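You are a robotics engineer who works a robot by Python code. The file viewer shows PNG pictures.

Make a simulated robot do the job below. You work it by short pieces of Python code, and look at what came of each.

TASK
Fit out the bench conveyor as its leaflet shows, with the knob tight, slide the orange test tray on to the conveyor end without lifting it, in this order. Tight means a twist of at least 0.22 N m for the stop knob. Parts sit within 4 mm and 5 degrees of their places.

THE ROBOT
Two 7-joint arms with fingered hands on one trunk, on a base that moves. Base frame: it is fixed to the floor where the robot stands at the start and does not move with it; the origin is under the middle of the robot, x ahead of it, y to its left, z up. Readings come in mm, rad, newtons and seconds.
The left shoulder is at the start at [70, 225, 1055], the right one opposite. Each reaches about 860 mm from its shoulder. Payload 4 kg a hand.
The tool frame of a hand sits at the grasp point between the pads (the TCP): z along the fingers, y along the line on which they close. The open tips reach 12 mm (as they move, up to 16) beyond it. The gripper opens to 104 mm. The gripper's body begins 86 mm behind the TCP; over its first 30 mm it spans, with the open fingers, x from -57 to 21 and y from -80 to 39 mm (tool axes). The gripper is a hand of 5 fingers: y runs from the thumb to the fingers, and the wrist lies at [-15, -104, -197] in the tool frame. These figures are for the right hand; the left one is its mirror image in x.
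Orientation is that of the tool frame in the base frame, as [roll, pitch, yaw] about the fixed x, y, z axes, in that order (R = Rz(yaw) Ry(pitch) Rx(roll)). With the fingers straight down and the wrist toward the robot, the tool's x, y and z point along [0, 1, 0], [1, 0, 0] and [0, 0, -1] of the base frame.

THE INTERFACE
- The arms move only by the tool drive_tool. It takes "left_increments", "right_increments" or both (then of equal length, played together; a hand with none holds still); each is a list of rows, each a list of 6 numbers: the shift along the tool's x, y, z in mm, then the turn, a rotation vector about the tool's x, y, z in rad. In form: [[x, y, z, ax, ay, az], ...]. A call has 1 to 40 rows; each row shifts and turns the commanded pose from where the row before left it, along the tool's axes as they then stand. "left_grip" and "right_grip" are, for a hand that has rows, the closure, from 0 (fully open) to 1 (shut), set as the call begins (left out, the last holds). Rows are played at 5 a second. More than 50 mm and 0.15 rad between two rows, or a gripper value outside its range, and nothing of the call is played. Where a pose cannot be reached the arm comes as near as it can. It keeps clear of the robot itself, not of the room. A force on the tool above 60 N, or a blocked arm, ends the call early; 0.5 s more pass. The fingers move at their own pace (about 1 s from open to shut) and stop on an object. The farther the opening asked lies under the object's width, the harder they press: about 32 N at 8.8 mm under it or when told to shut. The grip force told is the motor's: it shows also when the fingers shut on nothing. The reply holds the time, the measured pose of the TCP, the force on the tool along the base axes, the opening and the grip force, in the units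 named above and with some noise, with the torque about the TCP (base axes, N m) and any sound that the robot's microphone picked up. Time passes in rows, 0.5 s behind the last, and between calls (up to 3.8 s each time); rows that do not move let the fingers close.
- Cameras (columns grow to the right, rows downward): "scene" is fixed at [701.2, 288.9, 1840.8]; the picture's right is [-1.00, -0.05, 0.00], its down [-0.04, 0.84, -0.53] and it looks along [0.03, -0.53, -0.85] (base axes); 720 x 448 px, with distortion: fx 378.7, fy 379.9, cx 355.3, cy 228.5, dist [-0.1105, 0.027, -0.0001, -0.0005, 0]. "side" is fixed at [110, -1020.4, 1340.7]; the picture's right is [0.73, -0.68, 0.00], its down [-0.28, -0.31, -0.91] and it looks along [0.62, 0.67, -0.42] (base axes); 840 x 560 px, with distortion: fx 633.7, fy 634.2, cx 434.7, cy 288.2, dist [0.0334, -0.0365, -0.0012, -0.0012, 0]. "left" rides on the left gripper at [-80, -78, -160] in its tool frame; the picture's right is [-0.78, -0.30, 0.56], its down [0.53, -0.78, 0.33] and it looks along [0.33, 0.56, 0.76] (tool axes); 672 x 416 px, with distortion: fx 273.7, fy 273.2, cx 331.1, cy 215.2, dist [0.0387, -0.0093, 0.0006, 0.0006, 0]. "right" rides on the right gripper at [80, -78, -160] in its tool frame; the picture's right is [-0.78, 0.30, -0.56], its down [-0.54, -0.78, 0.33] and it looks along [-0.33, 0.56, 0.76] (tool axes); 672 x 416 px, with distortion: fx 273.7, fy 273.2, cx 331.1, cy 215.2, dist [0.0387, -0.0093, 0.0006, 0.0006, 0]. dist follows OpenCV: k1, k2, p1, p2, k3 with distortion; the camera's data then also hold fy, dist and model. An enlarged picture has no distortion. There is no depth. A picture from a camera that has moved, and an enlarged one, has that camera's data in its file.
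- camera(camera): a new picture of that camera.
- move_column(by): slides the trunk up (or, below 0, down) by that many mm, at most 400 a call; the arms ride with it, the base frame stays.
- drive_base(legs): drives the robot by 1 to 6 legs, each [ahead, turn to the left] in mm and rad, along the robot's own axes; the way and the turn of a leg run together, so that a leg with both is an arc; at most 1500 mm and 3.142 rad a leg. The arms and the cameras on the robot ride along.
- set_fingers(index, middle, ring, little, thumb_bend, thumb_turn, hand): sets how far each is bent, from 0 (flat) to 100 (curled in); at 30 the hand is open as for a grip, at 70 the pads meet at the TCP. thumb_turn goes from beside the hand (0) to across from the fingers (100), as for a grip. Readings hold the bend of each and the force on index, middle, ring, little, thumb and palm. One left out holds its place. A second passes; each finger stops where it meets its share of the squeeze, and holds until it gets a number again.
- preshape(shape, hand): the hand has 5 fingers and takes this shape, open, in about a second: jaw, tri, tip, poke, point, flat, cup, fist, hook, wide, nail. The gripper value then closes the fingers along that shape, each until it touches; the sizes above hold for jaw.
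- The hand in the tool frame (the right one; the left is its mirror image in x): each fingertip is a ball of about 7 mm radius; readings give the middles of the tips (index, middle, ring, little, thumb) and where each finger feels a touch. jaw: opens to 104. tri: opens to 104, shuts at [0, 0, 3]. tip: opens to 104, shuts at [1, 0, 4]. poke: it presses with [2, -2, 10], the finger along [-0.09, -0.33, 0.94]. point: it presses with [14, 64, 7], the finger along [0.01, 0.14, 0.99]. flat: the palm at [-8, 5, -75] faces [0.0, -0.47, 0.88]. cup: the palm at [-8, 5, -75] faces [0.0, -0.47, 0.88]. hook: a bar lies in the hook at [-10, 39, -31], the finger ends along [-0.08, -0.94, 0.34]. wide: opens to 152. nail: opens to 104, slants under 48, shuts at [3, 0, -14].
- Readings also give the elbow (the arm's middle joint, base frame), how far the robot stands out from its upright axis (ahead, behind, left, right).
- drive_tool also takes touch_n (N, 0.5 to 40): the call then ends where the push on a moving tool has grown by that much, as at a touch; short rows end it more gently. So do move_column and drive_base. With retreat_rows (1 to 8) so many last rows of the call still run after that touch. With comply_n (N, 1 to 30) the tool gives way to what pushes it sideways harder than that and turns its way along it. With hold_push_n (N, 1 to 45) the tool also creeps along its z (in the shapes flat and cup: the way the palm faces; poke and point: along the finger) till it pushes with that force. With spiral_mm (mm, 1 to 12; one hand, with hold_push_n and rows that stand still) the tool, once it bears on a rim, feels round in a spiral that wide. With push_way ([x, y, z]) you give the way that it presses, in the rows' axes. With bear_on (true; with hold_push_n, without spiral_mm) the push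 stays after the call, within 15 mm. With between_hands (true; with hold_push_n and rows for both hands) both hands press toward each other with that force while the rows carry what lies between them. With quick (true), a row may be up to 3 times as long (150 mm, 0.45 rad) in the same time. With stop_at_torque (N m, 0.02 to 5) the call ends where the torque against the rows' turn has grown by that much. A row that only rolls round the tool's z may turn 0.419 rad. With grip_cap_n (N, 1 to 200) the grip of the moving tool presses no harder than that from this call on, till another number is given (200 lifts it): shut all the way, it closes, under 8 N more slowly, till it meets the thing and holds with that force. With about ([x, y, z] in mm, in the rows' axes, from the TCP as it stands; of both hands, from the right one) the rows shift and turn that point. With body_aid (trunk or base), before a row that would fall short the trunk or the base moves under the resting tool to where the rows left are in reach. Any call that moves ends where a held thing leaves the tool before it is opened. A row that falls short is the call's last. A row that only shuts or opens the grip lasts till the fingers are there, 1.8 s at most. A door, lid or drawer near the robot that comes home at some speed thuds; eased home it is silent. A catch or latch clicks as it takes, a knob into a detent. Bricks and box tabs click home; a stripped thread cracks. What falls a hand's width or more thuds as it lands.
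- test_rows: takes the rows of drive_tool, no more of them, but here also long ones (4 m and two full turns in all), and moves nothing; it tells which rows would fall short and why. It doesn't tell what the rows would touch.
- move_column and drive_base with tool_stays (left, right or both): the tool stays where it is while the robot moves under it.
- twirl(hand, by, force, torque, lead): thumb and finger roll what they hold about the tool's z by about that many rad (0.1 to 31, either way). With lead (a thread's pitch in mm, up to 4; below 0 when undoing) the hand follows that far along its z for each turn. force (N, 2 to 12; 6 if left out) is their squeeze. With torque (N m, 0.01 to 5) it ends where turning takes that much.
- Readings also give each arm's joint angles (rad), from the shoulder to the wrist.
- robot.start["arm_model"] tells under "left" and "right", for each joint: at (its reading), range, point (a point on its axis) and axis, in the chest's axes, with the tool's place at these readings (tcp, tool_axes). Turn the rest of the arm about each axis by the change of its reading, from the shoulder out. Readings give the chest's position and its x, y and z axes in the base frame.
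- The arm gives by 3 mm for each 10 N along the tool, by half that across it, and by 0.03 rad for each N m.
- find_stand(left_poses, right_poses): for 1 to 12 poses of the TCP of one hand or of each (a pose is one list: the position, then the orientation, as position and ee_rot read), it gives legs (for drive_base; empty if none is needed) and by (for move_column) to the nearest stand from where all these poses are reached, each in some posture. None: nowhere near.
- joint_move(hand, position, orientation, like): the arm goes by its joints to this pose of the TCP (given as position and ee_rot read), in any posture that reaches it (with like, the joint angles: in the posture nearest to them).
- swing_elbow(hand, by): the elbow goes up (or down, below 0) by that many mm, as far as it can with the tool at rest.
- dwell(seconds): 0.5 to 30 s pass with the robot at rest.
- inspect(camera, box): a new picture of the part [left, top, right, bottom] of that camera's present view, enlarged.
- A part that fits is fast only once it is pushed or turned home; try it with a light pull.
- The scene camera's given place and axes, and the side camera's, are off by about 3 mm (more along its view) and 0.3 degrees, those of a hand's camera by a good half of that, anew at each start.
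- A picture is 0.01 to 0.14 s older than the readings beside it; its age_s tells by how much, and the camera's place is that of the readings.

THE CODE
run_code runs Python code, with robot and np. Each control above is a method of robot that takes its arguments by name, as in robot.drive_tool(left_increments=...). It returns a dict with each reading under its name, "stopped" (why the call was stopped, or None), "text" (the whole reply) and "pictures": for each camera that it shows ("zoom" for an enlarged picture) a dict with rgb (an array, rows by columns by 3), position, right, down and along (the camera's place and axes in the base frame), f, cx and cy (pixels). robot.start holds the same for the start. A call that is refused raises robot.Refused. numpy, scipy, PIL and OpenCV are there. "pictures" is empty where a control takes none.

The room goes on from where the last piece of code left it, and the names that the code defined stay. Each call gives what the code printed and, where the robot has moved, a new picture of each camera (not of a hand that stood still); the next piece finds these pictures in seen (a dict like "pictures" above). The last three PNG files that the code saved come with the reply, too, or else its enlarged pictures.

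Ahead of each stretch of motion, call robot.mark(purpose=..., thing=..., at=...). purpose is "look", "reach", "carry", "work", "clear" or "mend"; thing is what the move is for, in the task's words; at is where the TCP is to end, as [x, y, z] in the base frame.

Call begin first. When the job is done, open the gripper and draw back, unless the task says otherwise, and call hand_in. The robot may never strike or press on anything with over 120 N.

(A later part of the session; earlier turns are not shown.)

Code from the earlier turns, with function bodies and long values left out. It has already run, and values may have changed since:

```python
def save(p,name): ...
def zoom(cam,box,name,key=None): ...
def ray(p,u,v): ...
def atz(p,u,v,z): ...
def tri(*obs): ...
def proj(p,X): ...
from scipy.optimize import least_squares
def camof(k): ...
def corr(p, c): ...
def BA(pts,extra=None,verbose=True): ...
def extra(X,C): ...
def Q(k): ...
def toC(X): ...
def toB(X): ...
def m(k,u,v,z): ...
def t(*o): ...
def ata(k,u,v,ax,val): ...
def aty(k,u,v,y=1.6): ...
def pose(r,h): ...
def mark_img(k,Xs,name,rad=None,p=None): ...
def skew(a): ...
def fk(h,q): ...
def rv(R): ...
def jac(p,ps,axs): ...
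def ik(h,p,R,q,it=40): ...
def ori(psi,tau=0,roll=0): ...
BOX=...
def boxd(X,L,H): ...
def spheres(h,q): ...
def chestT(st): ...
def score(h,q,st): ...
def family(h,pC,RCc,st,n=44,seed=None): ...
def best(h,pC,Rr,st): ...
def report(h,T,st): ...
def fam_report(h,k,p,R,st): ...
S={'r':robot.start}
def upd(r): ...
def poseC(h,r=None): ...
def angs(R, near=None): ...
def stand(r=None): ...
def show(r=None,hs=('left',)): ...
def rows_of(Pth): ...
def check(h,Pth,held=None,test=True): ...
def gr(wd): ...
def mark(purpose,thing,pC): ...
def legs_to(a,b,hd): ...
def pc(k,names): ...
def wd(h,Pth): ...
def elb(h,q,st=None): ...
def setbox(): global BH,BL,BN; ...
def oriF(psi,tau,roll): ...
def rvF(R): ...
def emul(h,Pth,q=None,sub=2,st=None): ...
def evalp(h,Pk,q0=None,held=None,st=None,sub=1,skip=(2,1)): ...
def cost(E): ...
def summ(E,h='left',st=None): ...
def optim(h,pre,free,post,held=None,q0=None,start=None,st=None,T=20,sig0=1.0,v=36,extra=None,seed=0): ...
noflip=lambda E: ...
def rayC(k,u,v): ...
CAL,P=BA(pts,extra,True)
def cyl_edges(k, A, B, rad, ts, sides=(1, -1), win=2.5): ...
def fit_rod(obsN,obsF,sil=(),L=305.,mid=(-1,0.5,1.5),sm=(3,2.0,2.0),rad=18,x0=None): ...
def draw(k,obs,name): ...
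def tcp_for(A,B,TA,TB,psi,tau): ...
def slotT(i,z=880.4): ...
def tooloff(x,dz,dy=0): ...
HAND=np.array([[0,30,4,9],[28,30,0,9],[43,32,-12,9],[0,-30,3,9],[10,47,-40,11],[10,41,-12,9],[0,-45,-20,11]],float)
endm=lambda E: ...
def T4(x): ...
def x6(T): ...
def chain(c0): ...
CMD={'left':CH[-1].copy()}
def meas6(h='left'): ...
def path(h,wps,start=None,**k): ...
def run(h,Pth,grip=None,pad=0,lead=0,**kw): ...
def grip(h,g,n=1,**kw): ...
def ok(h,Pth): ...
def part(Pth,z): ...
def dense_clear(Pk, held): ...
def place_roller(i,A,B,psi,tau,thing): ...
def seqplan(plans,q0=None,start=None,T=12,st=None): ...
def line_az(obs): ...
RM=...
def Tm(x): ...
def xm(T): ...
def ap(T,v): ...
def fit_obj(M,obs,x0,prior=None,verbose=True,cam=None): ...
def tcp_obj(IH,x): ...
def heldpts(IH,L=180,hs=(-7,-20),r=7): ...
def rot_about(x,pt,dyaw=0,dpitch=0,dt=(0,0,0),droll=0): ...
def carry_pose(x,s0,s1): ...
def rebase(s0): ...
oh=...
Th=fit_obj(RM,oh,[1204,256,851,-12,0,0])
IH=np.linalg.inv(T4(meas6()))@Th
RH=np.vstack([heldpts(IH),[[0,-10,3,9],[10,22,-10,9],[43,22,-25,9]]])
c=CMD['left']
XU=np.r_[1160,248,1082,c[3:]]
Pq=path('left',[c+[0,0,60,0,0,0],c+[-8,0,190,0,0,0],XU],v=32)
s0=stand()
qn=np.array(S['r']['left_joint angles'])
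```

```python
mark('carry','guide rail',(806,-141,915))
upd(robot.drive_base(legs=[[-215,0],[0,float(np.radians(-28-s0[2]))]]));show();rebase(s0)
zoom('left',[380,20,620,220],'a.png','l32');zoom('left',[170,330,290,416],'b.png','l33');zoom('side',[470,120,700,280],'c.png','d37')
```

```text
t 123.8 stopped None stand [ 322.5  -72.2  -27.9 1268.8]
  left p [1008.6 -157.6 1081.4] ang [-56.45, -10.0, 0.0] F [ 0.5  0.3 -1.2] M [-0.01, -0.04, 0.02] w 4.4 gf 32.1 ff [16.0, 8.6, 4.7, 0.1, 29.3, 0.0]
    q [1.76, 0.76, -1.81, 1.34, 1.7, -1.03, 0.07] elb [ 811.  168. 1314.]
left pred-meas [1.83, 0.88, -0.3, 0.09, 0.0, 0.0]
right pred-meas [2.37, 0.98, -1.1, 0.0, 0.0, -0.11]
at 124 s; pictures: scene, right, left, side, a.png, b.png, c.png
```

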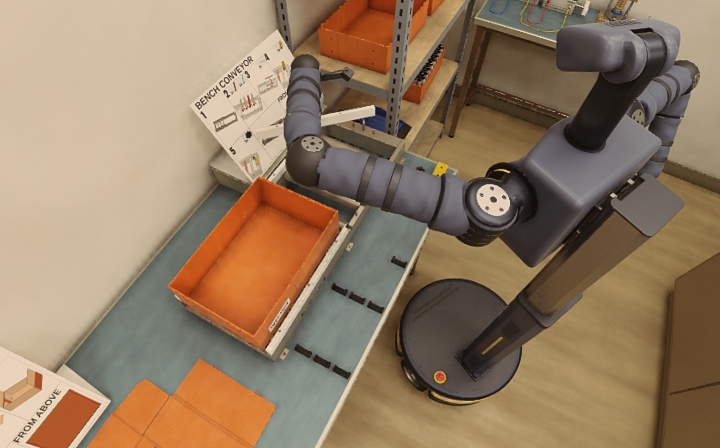

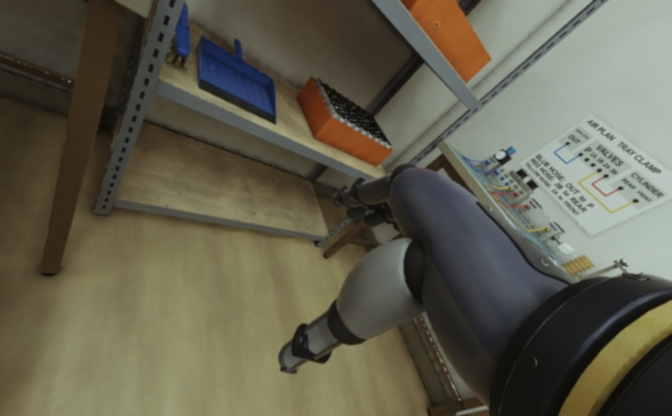

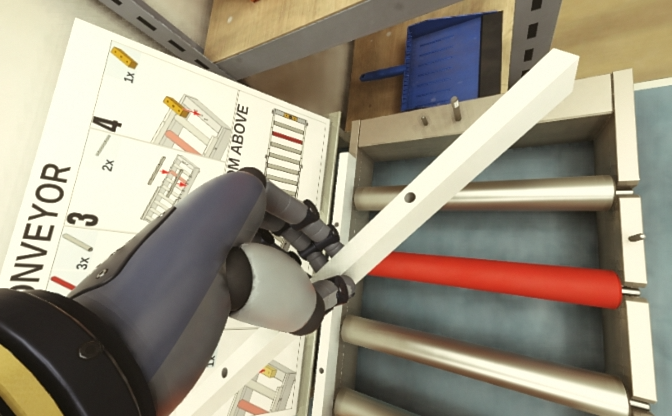

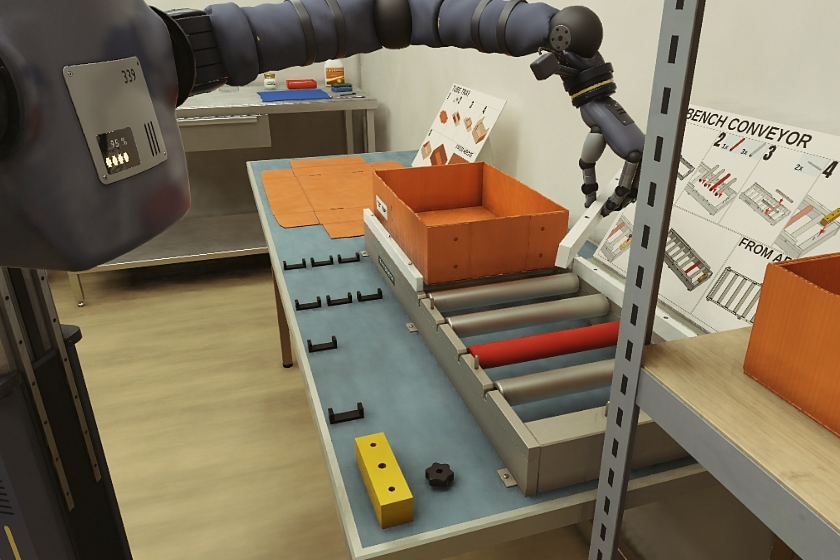

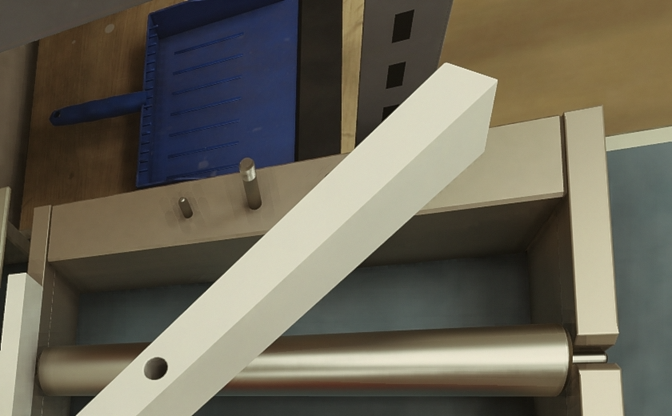

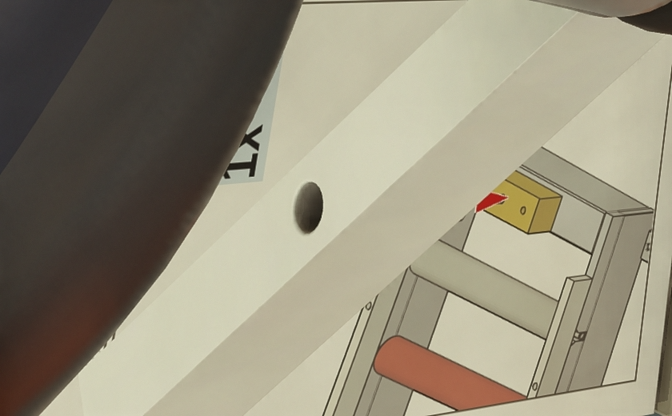

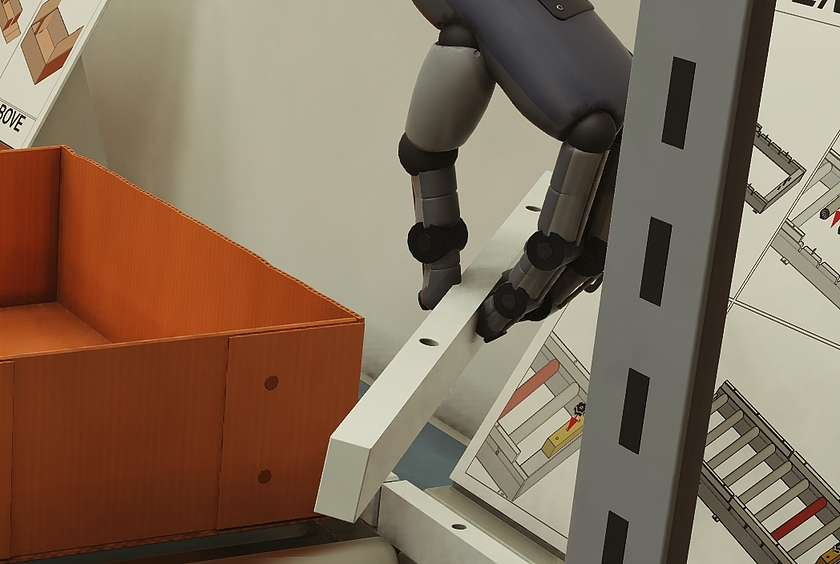

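```python
of=[('h1','d37',534,209),('h2','d37',428.5,342.5),('eNT','d37',331,438),('eFT','d37',369,448),('eNB','d37',315,511),('eFB','d37',354,522)]
oh=[('h2','l32',156,368.5),('eFT','l32',446,62),('eNT','l32',498,79),('eNB','l32',485,152),('h1','l33',308.5,208)]
x0=[1008,-157,1089,-44,8,0];Th=fit_obj(RM,oh,x0);Tf=fit_obj(RM,of,x0);Ta=fit_obj(RM,of+oh,x0)
IH=np.linalg.inv(T4(meas6()))@Ta
N1=toC(P['pinN1_top']);N2=toC(P['pinN2_top']);print(N1,N2)
NEARP=np.array([806.3,-23.2-118,893+27.6,0,0,0.]);XH=tcp_obj(IH,NEARP+[0,0,30,0,0,0]);print(XH)
RH=np.vstack([heldpts(IH),[[0,-10,3,9],[10,22,-10,9],[43,22,-25,9]]])
Pq=path('left',[(900,-165,1045,-33,-5,XH[5]/2),XH+[6,-10,35,-2,0,0],XH],v=28,w=0.08);summ(evalp('left',Pq,held=RH))
if dense_clear(Pq,RH)>14 and ok('left',Pq):
    mark('carry','guide rail',tcp_obj(IH,NEARP));run('left',Pq,pad=1);show()
    zoom('side',[400,255,490,335],'a.png','d38');zoom('side',[450,310,560,420],'b.png','d39');zoom('scene',[335,140,415,240],'c.png','s38')
```

```text
pose [1007.31, -153.45, 1086.48, -44.02, 7.67, 1.27] sd [0.22, 0.23, 0.15, 0.09, 0.69, 0.15] res [0.4, 0.6, 0.8, 1.3, 0.0]
pose [1015.61, -142.91, 1083.67, -44.25, 6.61, 1.74] sd [3.88, 5.93, 2.17, 0.14, 0.74, 0.22] res [0.1, 0.4, 1.6, 1.2, 0.4, 0.6]
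pose [1007.67, -153.32, 1086.71, -44.09, 6.36, 1.09] sd [0.15, 0.13, 0.17, 0.06, 0.77, 0.07] res [4.4, 2.6, 4.4, 1.0, 3.2, 1.8, 1.8, 1.9, 0.5, 3.8, 1.1]
[806.7 -22.9 912.8] [ 806.  -213.5  913. ]
[ 810.5 -143.7  945.8  -12.3   -3.6    0.3]
 n 14 err 0.8 lim 0.33 j 4 row 12 room 107 self 191 held 33 dqmax 0.21 qend [1.62, 0.74, -2.06, 2.18, 0.74, -1.34, 1.93] elb [ 813.  160. 1273.] cost 5.7
 dense [(31, 'tray'), (30, 'tray')]
  meas-cmd [-0.02, 0.14, 0.63, -0.05, -0.08, -0.06]
t 127.0 stopped None stand [ 322.8  -72.2  -27.9 1268.8]
  left p [ 810.5 -143.5  946.4] ang [-12.34, -3.64, 0.23] F [ 0.   0.2 -1.7] M [0.0, 0.0, 0.0] w 4.4 gf 31.4 ff [16.3, 9.3, 4.6, 0.0, 30.3, 0.0]
    q [1.62, 0.74, -2.06, 2.18, 0.74, -1.34, 1.93] elb [ 812.  162. 1273.]
   ["left joints allow a turn about the tool's z of: [1.047, -1.396]"]
at 127 s; pictures: scene, left, side, a.png, b.png, c.png
```

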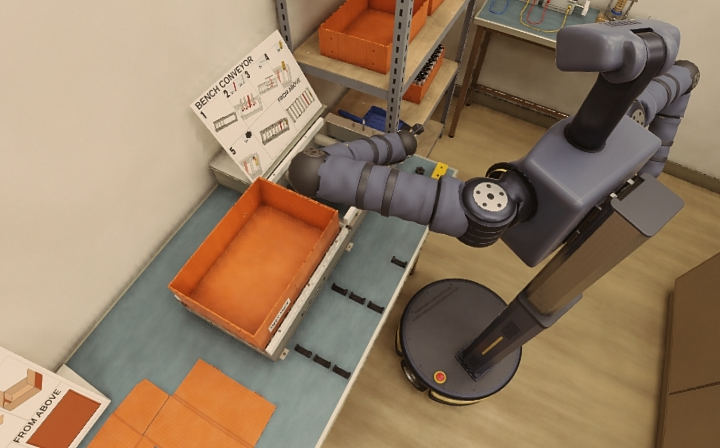

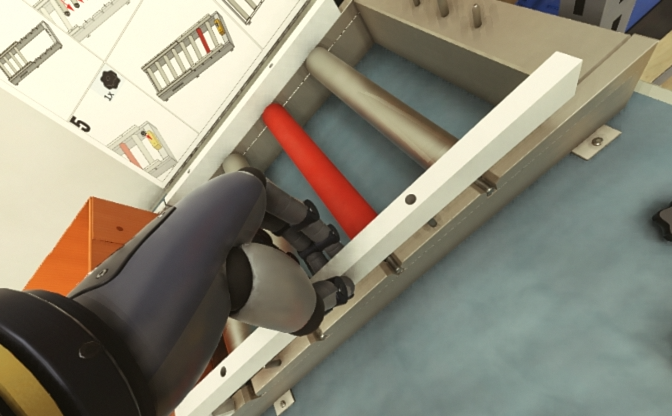

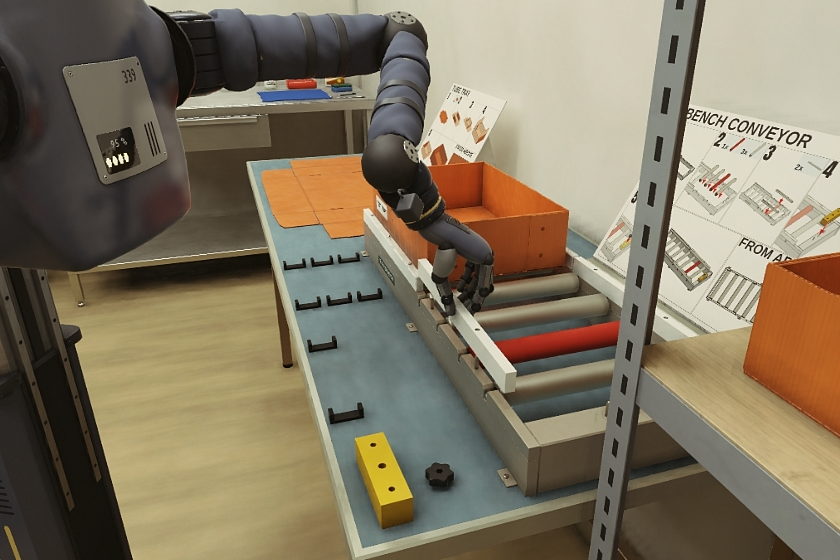

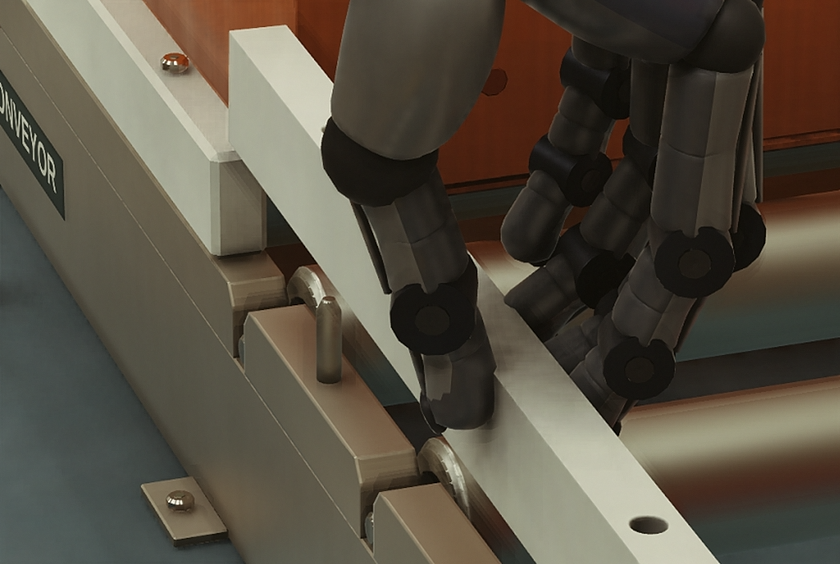

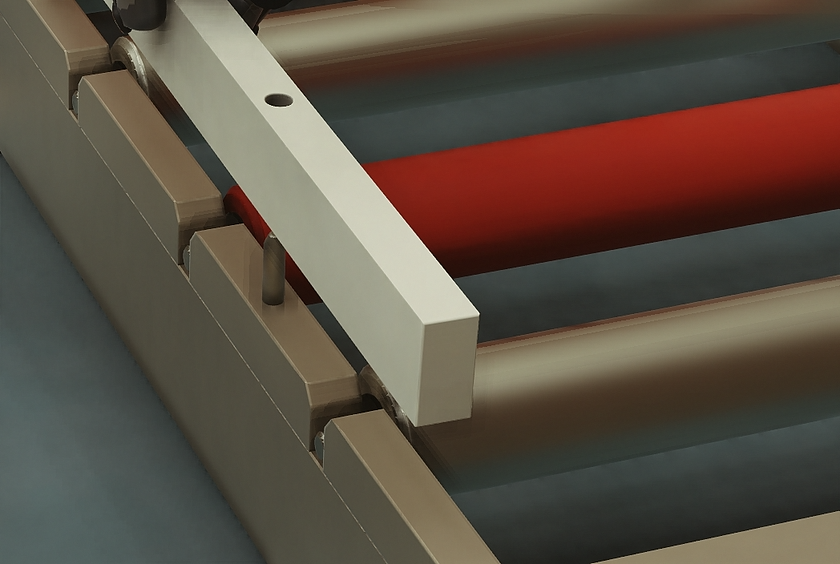

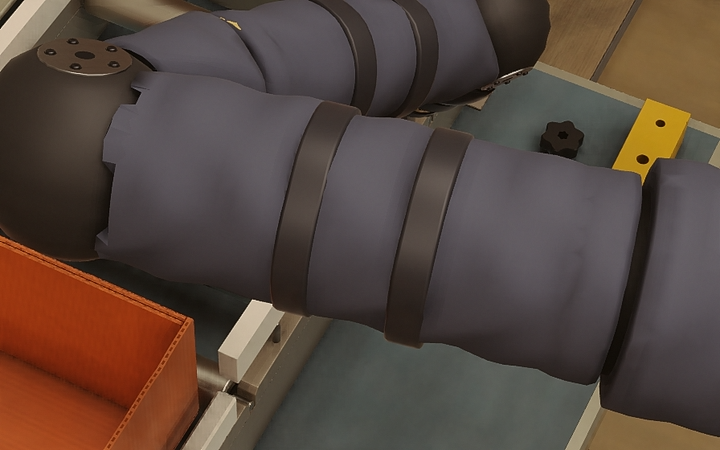

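```python
zoom('left',[380,170,490,250],'a.png','l34');zoom('left',[190,340,310,416],'b.png','l35');zoom('left',[520,40,650,170],'c.png','l36')
```

```text
at 127 s; pictures: a.png, b.png, c.png
```

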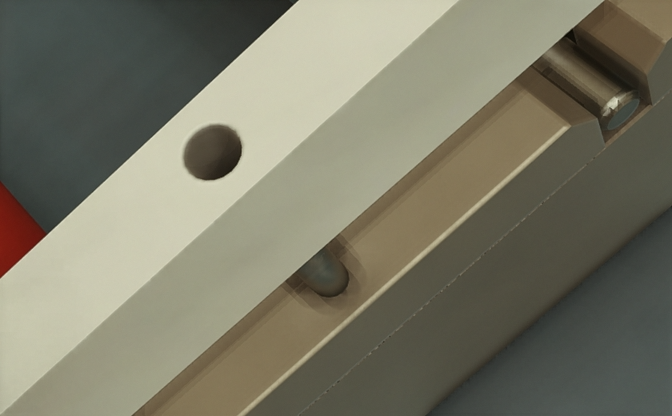

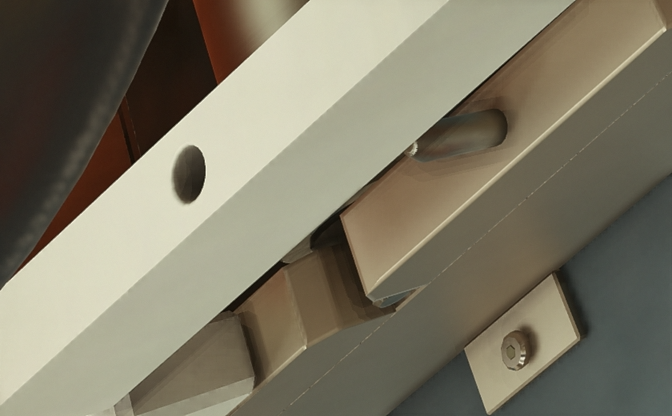

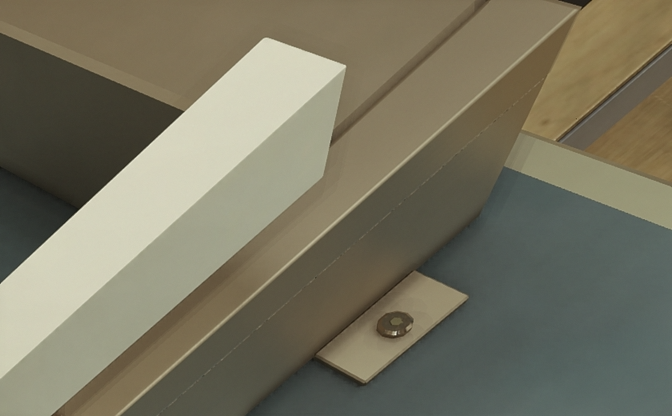

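```python
def anchor(obs,keys,sp=(1.5,1.5,1.5,.004,.004,.004)):
    def res(c):
        o=[]
        for X,k,u,v in obs: o+=list((proj(corr(Q(k),c),toB(X))-[u,v])/2)
        return np.r_[o,c/np.array(sp)]
    s=least_squares(res,np.zeros(6),x_scale=np.array(sp));print('anchor',s.x[:3],np.degrees(s.x[3:]).round(2).tolist(),np.round(s.fun[:-6]*2,1).tolist())
    return {k:corr(Q(k),s.x) for k in keys}
n1=t(('d38',329,299),('s5',218,221));n2=t(('d39',273,236),('s16',546,361));n1b=t(('d38',329,377),('s5',218,245));n2b=t(('d39',273,299),('s16',545,382));print(n1,n2,n1b,n2b)
N1=np.r_[(n1[0][:2]+n1b[0][:2])/2,912.9];N2=np.r_[(n2[0][:2]+n2b[0][:2])/2,912.9]
cam=anchor([(N1,'l35',410,150),(N1-[0,0,20],'l35',495,128),(toC(P['foot1']),'l35',511,352),(toC(P['foot2']),'l36',396,321),(N2-[0,0,20],'l34',331,278)],['l34','l35','l36'])
of=[('sNT','d38',229,31),('sFT','d38',286,25),('h2','d38',648.5,525),('h2','d39',279,100),('eNT','d39',423,324),('eFT','d39',479,315),('eNB','d39',416,426),('eFB','d39',471,417),('sFT','s38',218,350),('sNT','s38',239,358),('sNB','s38',238,384),('sFB','s38',219,372)]
oh=[('h2','l34',212.5,152),('h1','l35',189,174),('eFT','l36',266,37),('eNT','l36',346,66),('eNB','l36',324,174)]
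x0=[806,-141,950,0,0,0]
Ts=[fit_obj(RM,of,x0),fit_obj(RM,oh,x0,cam=cam),fit_obj(RM,of+oh,x0,cam=cam)]
for T in Ts: print(ap(T,RM['h1b'])-N1,ap(T,RM['h2b'])-N2)
```

```text
(array([806.6, -23. , 913. ]), [0.0, 0.0]) (array([ 806. , -213.1,  912.4]), [0.4, 0.4]) (array([806.4, -22.3, 893. ]), [0.4, 0.4]) (array([ 805.9, -213.7,  893.6]), [0.0, 0.0])
anchor [-0.4 -1.9 -1.7] [-0.09, -0.0, 0.24] [-1.6, -2.9, -0.3, 1.0, 0.9, 1.7, -0.2, -0.1, 1.3, 0.3]
pose [806.89, -141.67, 953.11, -0.82, 0.75, 0.59] sd [0.17, 0.35, 0.21, 0.04, 0.42, 0.04] res [0.1, 0.5, 0.5, 0.6, 0.5, 0.9, 1.0, 0.8, 0.4, 1.4, 1.5, 2.1]
pose [806.86, -141.61, 953.13, -0.83, 0.97, 0.54] sd [0.09, 0.12, 0.11, 0.05, 0.44, 0.07] res [0.4, 0.2, 0.7, 1.2, 0.7]
pose [806.87, -141.68, 953.12, -0.82, 0.87, 0.58] sd [0.07, 0.07, 0.08, 0.03, 0.31, 0.03] res [0.2, 0.4, 0.6, 0.6, 0.4, 0.9, 1.1, 0.6, 0.4, 1.4, 1.5, 2.2, 0.8, 0.1, 0.7, 1.1, 1.0]
[ 1.8 -0.8 14. ] [-0.4  0.  12.1]
[ 1.6 -0.7 14. ] [-0.6  0.1 12.2]
[ 1.7 -0.8 14. ] [-0.5  0.  12.1]
at 127 s; pictures: none, as the robot has not moved
```

```python
yawN=-np.degrees(np.arctan2(N1[0]-N2[0],N1[1]-N2[1]));mid=(N1+N2)/2
NEARP=np.r_[mid[0]+23*np.sin(np.radians(yawN)),mid[1]-23,893+27.5,yawN,0,0];print(NEARP)
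IH=np.linalg.inv(T4(CMD['left']))@Ts[2];IHm=np.linalg.inv(T4(meas6()))@Ts[2]
XH=tcp_obj(IH,NEARP+[0,0,23,0,0,0])
Pq=path('left',[XH],v=3,w=0.012,ramp=1);mark('carry','guide rail',tcp_obj(IH,NEARP));run('left',Pq,pad=1);show()
T=T4(meas6())@IHm;print(ap(T,RM['h1b'])-N1,ap(T,RM['h2b'])-N2)
zoom('side',[400,255,490,335],'a.png','d40');zoom('side',[450,310,560,420],'b.png','d41');zoom('scene',[335,140,415,240],'c.png','s39')
```

```text
[ 806.1 -141.   920.5   -0.2    0.     0. ]
  meas-cmd [-0.92, 0.15, 0.27, 0.21, -0.02, -0.13]
t 128.3 stopped None stand [ 322.5  -71.8  -27.9 1268.8]
  left p [ 809.  -142.9  936.5] ang [-11.42, -2.61, -0.23] F [ 0.7 -0.4 -1.6] M [0.0, 0.02, -0.02] w 4.4 gf 32.2 ff [16.4, 9.3, 4.6, 0.0, 30.3, 0.0]
    q [1.59, 0.74, -2.07, 2.18, 0.69, -1.35, 1.97] elb [ 814.  160. 1264.]
   ["left joints allow a turn about the tool's z of: [1.047, -1.396]"]
[-1.4 -0.4  2.7] [-0.5  0.4  2.9]
at 128 s; pictures: scene, left, side, a.png, b.png, c.png
```

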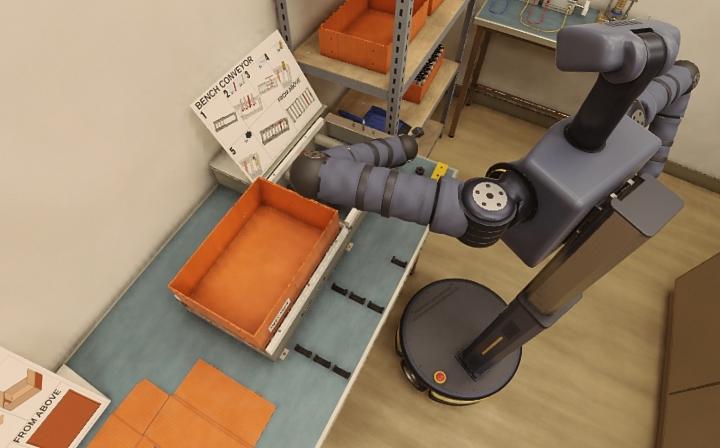

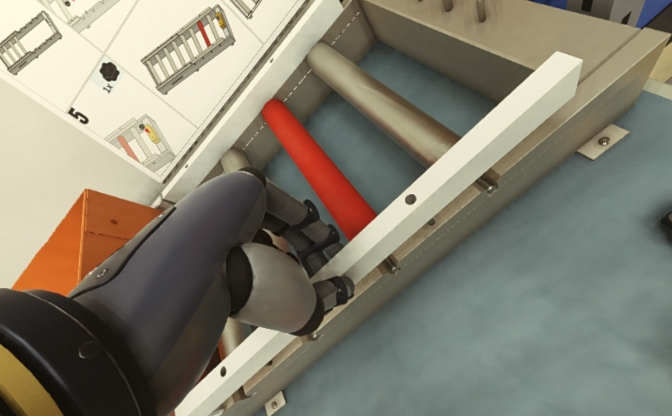

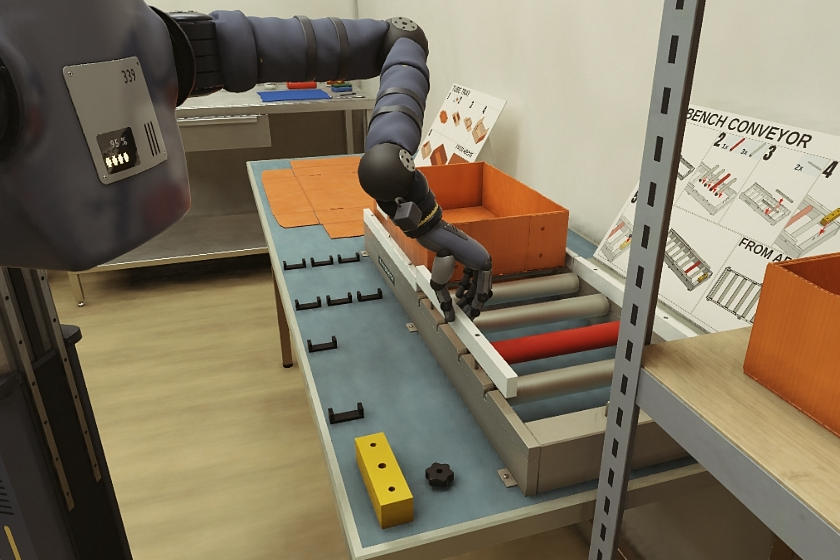

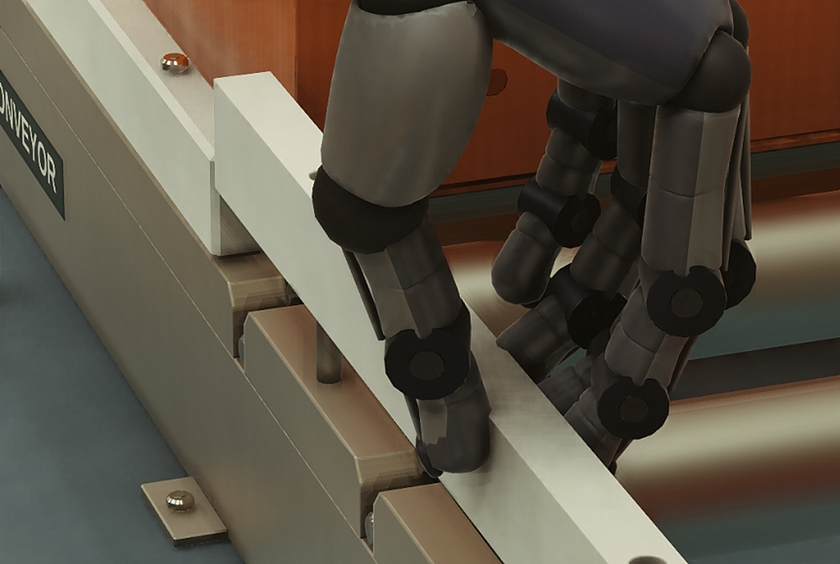

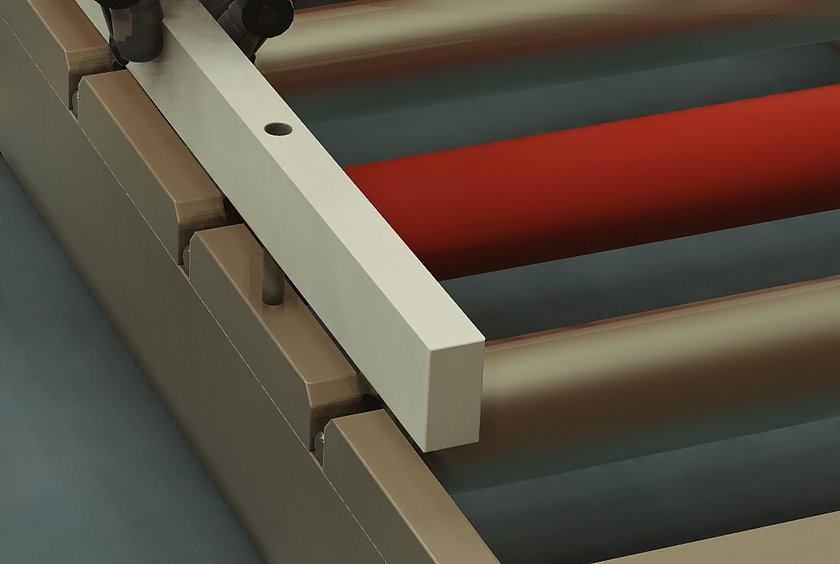

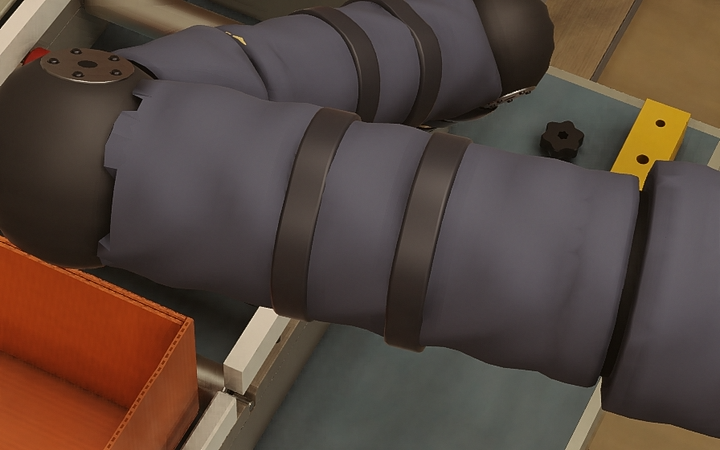

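```python
of=[('sNT','d40',214,78),('sFT','d40',270,71),('sNB','d40',216,190),('h2','d41',278.5,129),('eNT','d41',430,350),('eFT','d41',485,341),('eNB','d41',425,452),('eFB','d41',479,442),('sFT','s39',223,362),('sNT','s39',243,370),('sNB','s39',243,395),('sFB','s39',224,385)]
T=fit_obj(RM,of,[806,-141,943,0,0,0]);e1,e2=ap(T,RM['h1b'])-N1,ap(T,RM['h2b'])-N2;print(e1,e2)
IH=np.linalg.inv(T4(CMD['left']))@T
if max(np.abs(e1[:2]).max(),np.abs(e2[:2]).max())<2.5:
    Pq=path('left',[tcp_obj(IH,NEARP+[0,0,21.5,0,0,0]),tcp_obj(IH,NEARP+[0,0,16,0,0,0])],v=1.5,w=0.004,ramp=1)
    Pq=np.vstack([Pq,path('left',[tcp_obj(IH,NEARP+[0,0,-1,0,0,0])],start=Pq[-1],v=3,ramp=1)[1:]]);print(len(Pq))
    run('left',Pq,touch_n=5);show()
    zoom('side',[400,255,490,335],'a.png','d42');zoom('side',[450,310,560,420],'b.png','d43')
```

```text
pose [806.04, -141.43, 943.71, 0.1, -0.03, -0.06] sd [0.17, 0.33, 0.21, 0.04, 0.38, 0.05] res [0.8, 1.2, 3.8, 0.1, 1.0, 1.4, 1.2, 0.9, 0.8, 1.1, 1.0, 0.8]
[-0.6 -0.8  3.3] [ 0.3 -0.   3.5]
15
  meas-cmd [0.12, -0.06, 1.38, 0.07, 0.03, -0.07]
t 131.3 stopped None stand [ 322.2  -71.8  -27.9 1268.9]
  left p [ 810.1 -142.7  913.4] ang [-11.82, -2.61, -0.11] F [-0.9  0.7  3.7] M [0.03, -0.01, 0.01] w 4.1 gf 32.0 ff [16.3, 8.7, 5.1, 0.0, 30.8, 0.0]
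    q [1.53, 0.73, -2.08, 2.14, 0.63, -1.33, 1.98] elb [ 811.  153. 1251.]
   ["left joints allow a turn about the tool's z of: [1.047, -1.396]"]
at 131 s; pictures: scene, left, side, a.png, b.png
```

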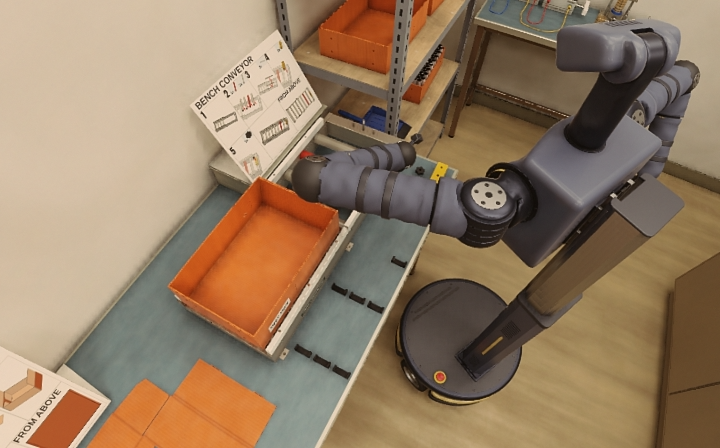

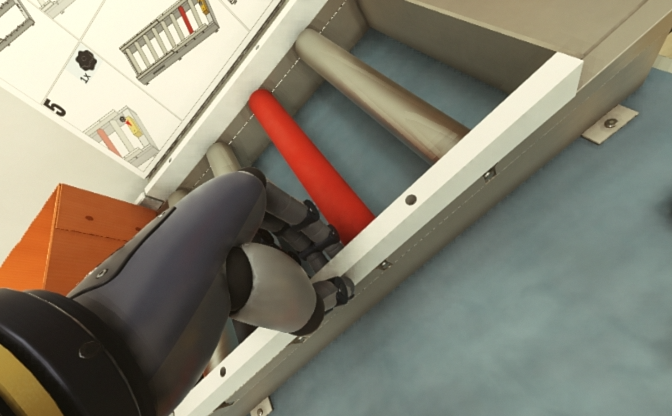

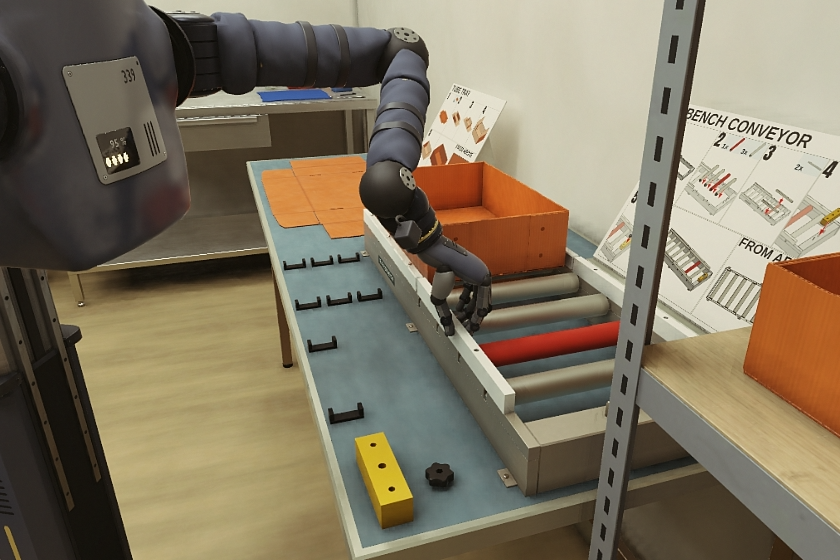

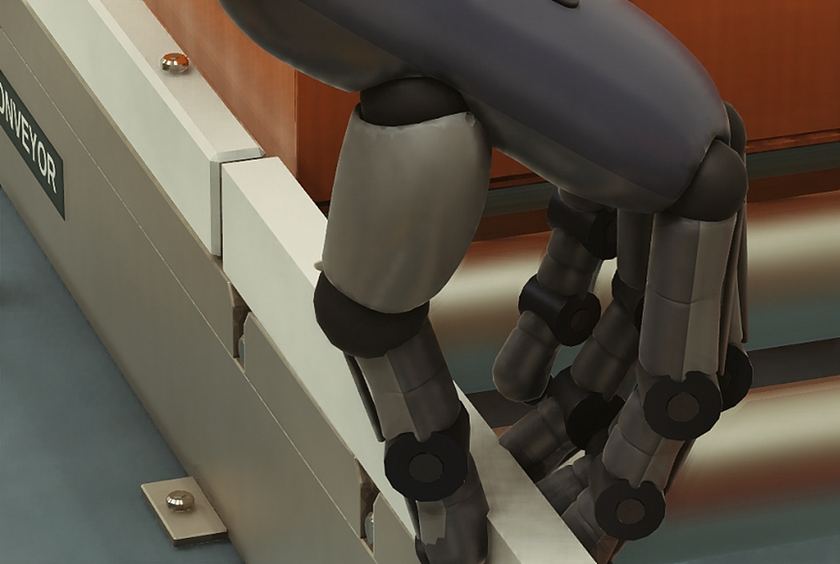

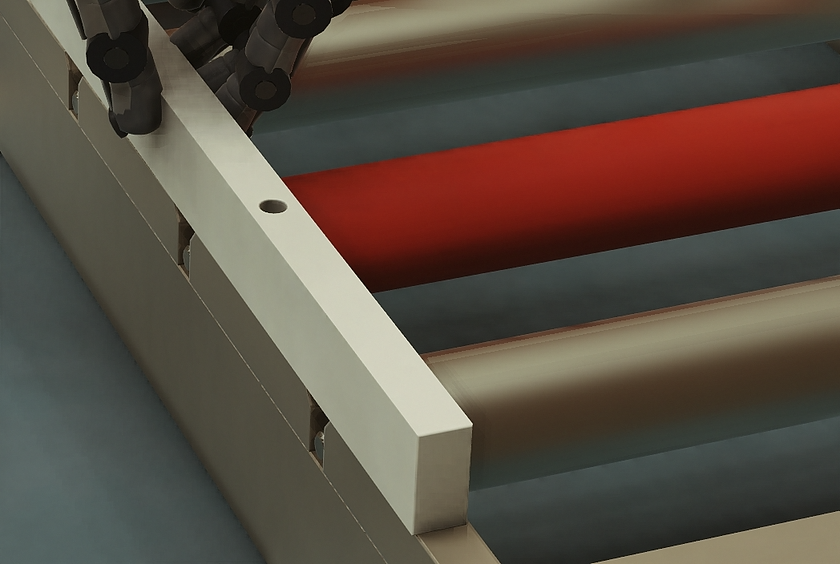

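```python
BOX['railN']=([798,-322,820],[813,460,921]);BOX['shelf']=([860,-1300,985],[1300,-430,1032]);BOX['post']=([860,-470,0],[900,-427,2000]);BOX['knob']=([696,-347,820],[731,-313,840]);setbox()
y1,y2,y3=[toC(P[k]) for k in ('y1','y2','y3')];psiY=-np.degrees(np.arctan2(y1[0]-y3[0],y1[1]-y3[1]));GY=np.r_[((y1+y2+y3)/3)[:2]+[0.8,0],845.5,psiY-6,0,0];print(GY)
c=CMD['left']
Pq=path('left',[c+[0,0,30,0,0,0],(730,-235,950,-8,-1),GY+[2,3,70,0,0,0],GY+[0,0,35,0,0,0]],v=34)
Pd=path('left',[GY],start=Pq[-1],v=10,ramp=1);Pall=np.vstack([Pq,Pd[1:]]);summ(evalp('left',Pall))
if dense_clear(Pq,HAND)>10 and ok('left',Pall):
    mark('clear','guide rail',Pall[3]);grip('left',gr(48))
    mark('reach','yellow stop',GY);r=run('left',Pall);show();print(r['left_fingertips'])
    zoom('side',[335,385,465,535],'a.png','d44');zoom('left',[200,140,520,400],'b.png','l37')
```

```text
[ 648.5 -320.2  845.5   -4.9    0.     0. ]
 n 18 err 0.8 lim 0.24 j 6 row 10 room 52 self 124 held 99 dqmax 0.11 qend [1.27, -0.08, -2.03, 1.69, 0.73, -1.66, 2.38] elb [ 743.  -89. 1163.] cost 6.4
 dense [(13, 'railN'), (13, 'railN')]
  meas-cmd [5.09, -0.73, 14.7, 0.3, 1.92, 0.17]
t 137.9 stopped None stand [ 320.2  -69.8  -27.9 1269.6]
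  left p [ 653.6 -320.9  860.2] ang [-4.6, 1.92, 0.17] F [ 3.7  2.3 28.7] M [0.32, -0.8, 0.05] w 48.9 gf 0.1 ff [0.0, 29.1, 0.0, 0.1, 0.0, 0.0]
    q [1.18, -0.04, -1.92, 1.7, 0.62, -1.77, 2.29] elb [ 742.  -75. 1139.]
   ["left joints allow a turn about the tool's z of: [3.665, -1.047]"]
[[-5.7, 31.2, 4.5], [11.0, 27.7, -1.1], [27.2, 30.4, -0.1], [42.1, 32.5, -12.0], [-0.3, -31.2, 2.9]]
at 138 s; pictures: scene, left, side, a.png, b.png
```

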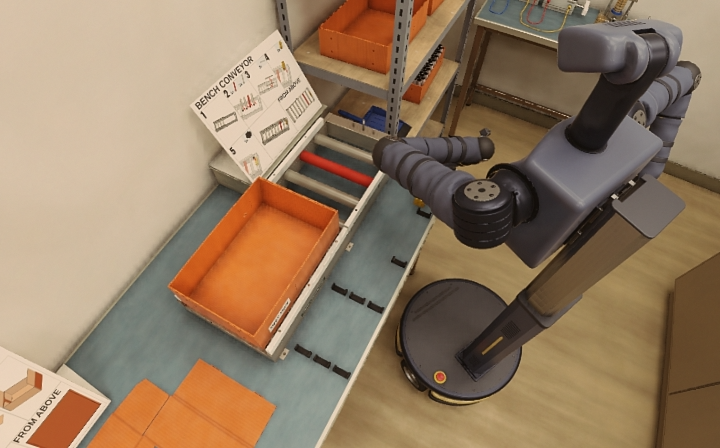

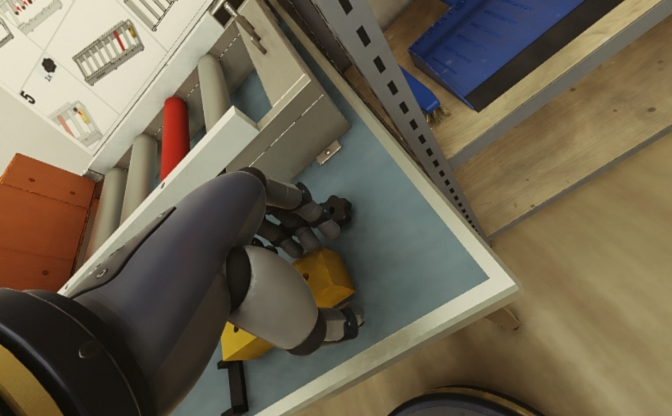

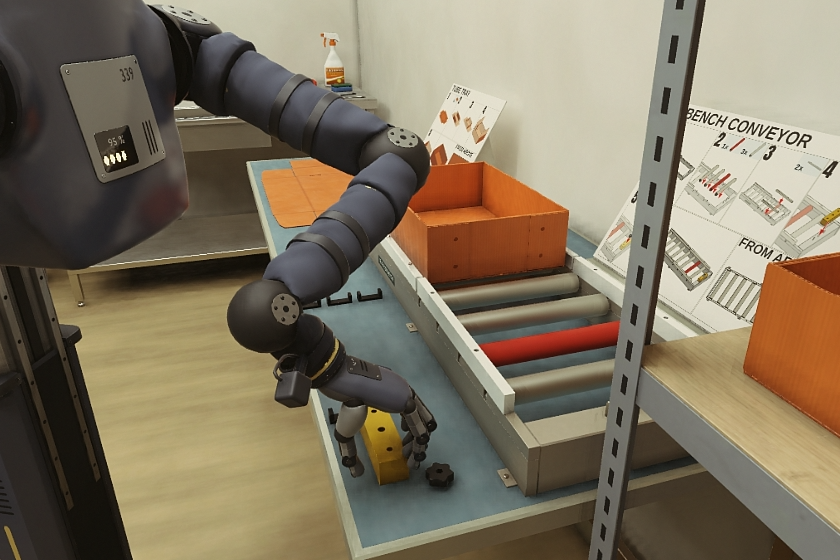

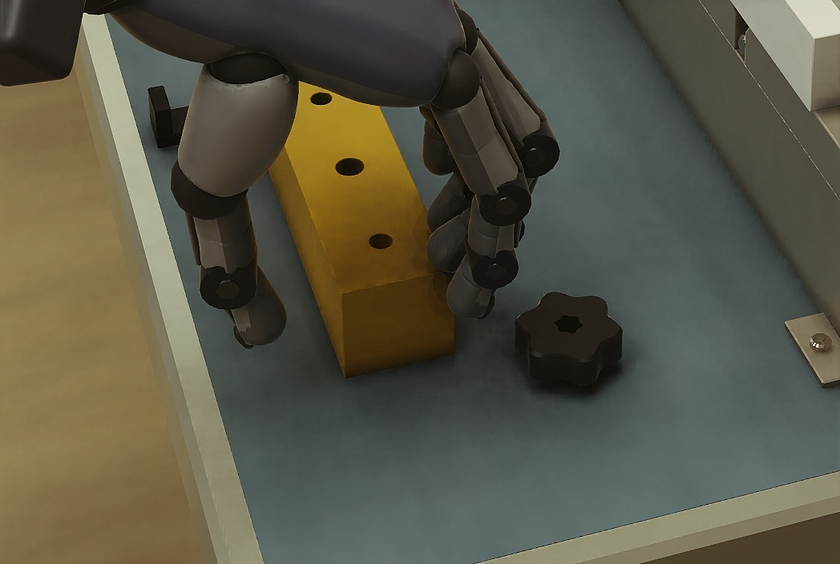

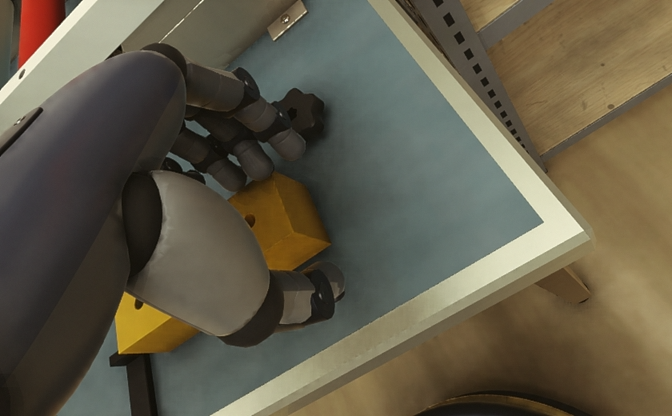

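```python
print(r['text'])
SM={'y1':(0,40,0),'y2':(0,0,0),'y3':(0,-40,0),'eNT':(-18,-60,0),'eFT':(18,-60,0),'eNB':(-18,-60,-33.5),'eFB':(18,-60,-33.5),'sNT':(-18,60,0),'sFT':(18,60,0),'sNB':(-18,60,-33.5),'sFB':(18,60,-33.5),'y1b':(0,40,-33.5),'y2b':(0,0,-33.5),'y3b':(0,-40,-33.5)}
ob=[('y1','d44',321,99),('y2','d44',349,166),('y3','d44',380.5,241),('eNT','d44',343,293),('eNB','d44',345,377),('eFB','d44',454,353),('eNB','l37',330,243),('sNT','l37',117,353)]
TY=fit_obj(SM,ob[:6],[664,-258,857.5,0,0,0],prior=[50,50,0.5,20,3,3]);print(proj(Q('l37'),toB(ap(TY,[SM[k] for k in ('eNT','eNB','sNT','sNB')]))))
print('knob',m('d44',569,324,839.9),toC(P['knob']))
```

```text
time: 137.9
left_position: [461.2, -563.5, 860.2]
left_ee_rot: [3.108, -0.003, 1.062]
left_force: [4.3, 0.6, 28.7]
left_moment: [-0.04, -0.86, 0.05]
left_width: 48.9
left_grasp_force: 0.1
left_shape: jaw
left_bend: [52.0, 56.0, 52.0, 52.0, 51.0, 100.0]
left_finger forces: [0.0, 29.1, 0.0, 0.1, 0.0, 0.0]
left_fingertips: [[-5.7, 31.2, 4.5], [11.0, 27.7, -1.1], [27.2, 30.4, -0.1], [42.1, 32.5, -12.0], [-0.3, -31.2, 2.9]]
left_touch: [-, [11.4, 24.8, 6.7], -, -, -]
left_joint angles: [1.182, -0.038, -1.922, 1.7, 0.618, -1.768, 2.286]
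left_elbow: [643.8, -376.3, 1138.9]
right_position: [-25.4, -558.0, 850.2]
right_ee_rot: [2.787, 0.002, 0.657]
right_force: [0.4, -0.2, 0.9]
right_moment: [-0.01, 0.03, 0.0]
right_width: 103.3
right_grasp_force: 0.0
right_shape: jaw
right_bend: [30.0, 30.0, 30.0, 30.0, 30.0, 97.0]
right_finger forces: [0.0, 0.0, 0.1, 0.1, 0.0, 0.1]
right_fingertips: [[6.0, 58.1, 3.1], [-11.4, 58.7, 3.8], [-28.3, 58.4, 0.0], [-43.2, 56.6, -18.7], [0.1, -59.3, 1.9]]
right_joint angles: [-0.644, 1.627, -1.37, 1.991, -1.515, -1.454, 2.772]
right_elbow: [-131.2, -595.4, 1268.1]
left joints allow a turn about the tool's z of: [3.665, -1.047]
trunk travel left (down, up): [-765.0, 175.0]
robot x, y, heading: [260.8, -198.0, -0.919]
stands out: [468.0, 270.0, 308.0, 617.0]
chest position: [262.3, -196.5, 1269.6]
chest axes: [[0.6099, -0.7925, 0.0021], [0.7925, 0.6099, -0.0007], [-0.0007, 0.0021, 1.0]]
pose [663.75, -254.04, 857.31, 0.44, 0.74, 0.15] sd [0.26, 0.71, 0.52, 0.31, 0.58, 0.36] res [1.1, 0.5, 1.1, 1.5, 1.3, 1.3]
[[294.5 229.8]
 [333.  242.9]
 [118.5 354.2]
 [169.  353.4]]
knob [ 714.  -330.6  839.9] [ 713.7 -330.   839.9]
at 138 s; pictures: none, as the robot has not moved
```

```python
xY=xm(TY);GY=np.r_[xY[0]+0.8,xY[1],845.5,xY[3]-6,0,0];c=CMD['left']
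Pq=path('left',[c+[0,0,30,0,0,0],(c[:6]+GY)/2+[0,0,42,0,0,0],GY+[0,0,30,0,0,0]],v=20,ramp=2);summ(evalp('left',Pq))
mark('mend','yellow stop',GY);run('left',Pq);show()
zoom('side',[335,385,465,535],'a.png','d45');print(proj(Q('d45'),toB(ap(TY,[SM[k] for k in ('y2','y3','eNT','eNB','eFB')]))))
```

```text
n 8 err 0.6 lim 0.2 j 6 row 5 room 80 self 110 held 99 dqmax 0.07 qend [1.22, 0.16, -1.93, 1.97, 0.61, -1.79, 2.32] elb [ 774.  -16. 1152.] cost 2.9
  meas-cmd [-0.55, -1.03, -0.1, 0.16, -0.09, -0.11]
t 139.8 stopped None stand [ 322.5  -72.1  -27.9 1269.5]
  left p [ 664.  -255.1  875.4] ang [-5.4, -0.09, -0.11] F [-1.2  0.1 -0.3] M [-0.01, 0.0, 0.01] w 47.8 gf 0.0 ff [0.0, 0.0, 0.0, 0.0, 0.0, 0.1]
    q [1.22, 0.16, -1.93, 1.98, 0.6, -1.8, 2.33] elb [ 778.  -17. 1150.]
   ["left joints allow a turn about the tool's z of: [2.094, -0.873]"]
[[349.5 166.3]
 [381.5 240.5]
 [341.7 292.3]
 [344.4 378.2]
 [455.3 353.4]]
at 140 s; pictures: scene, left, side, a.png
```

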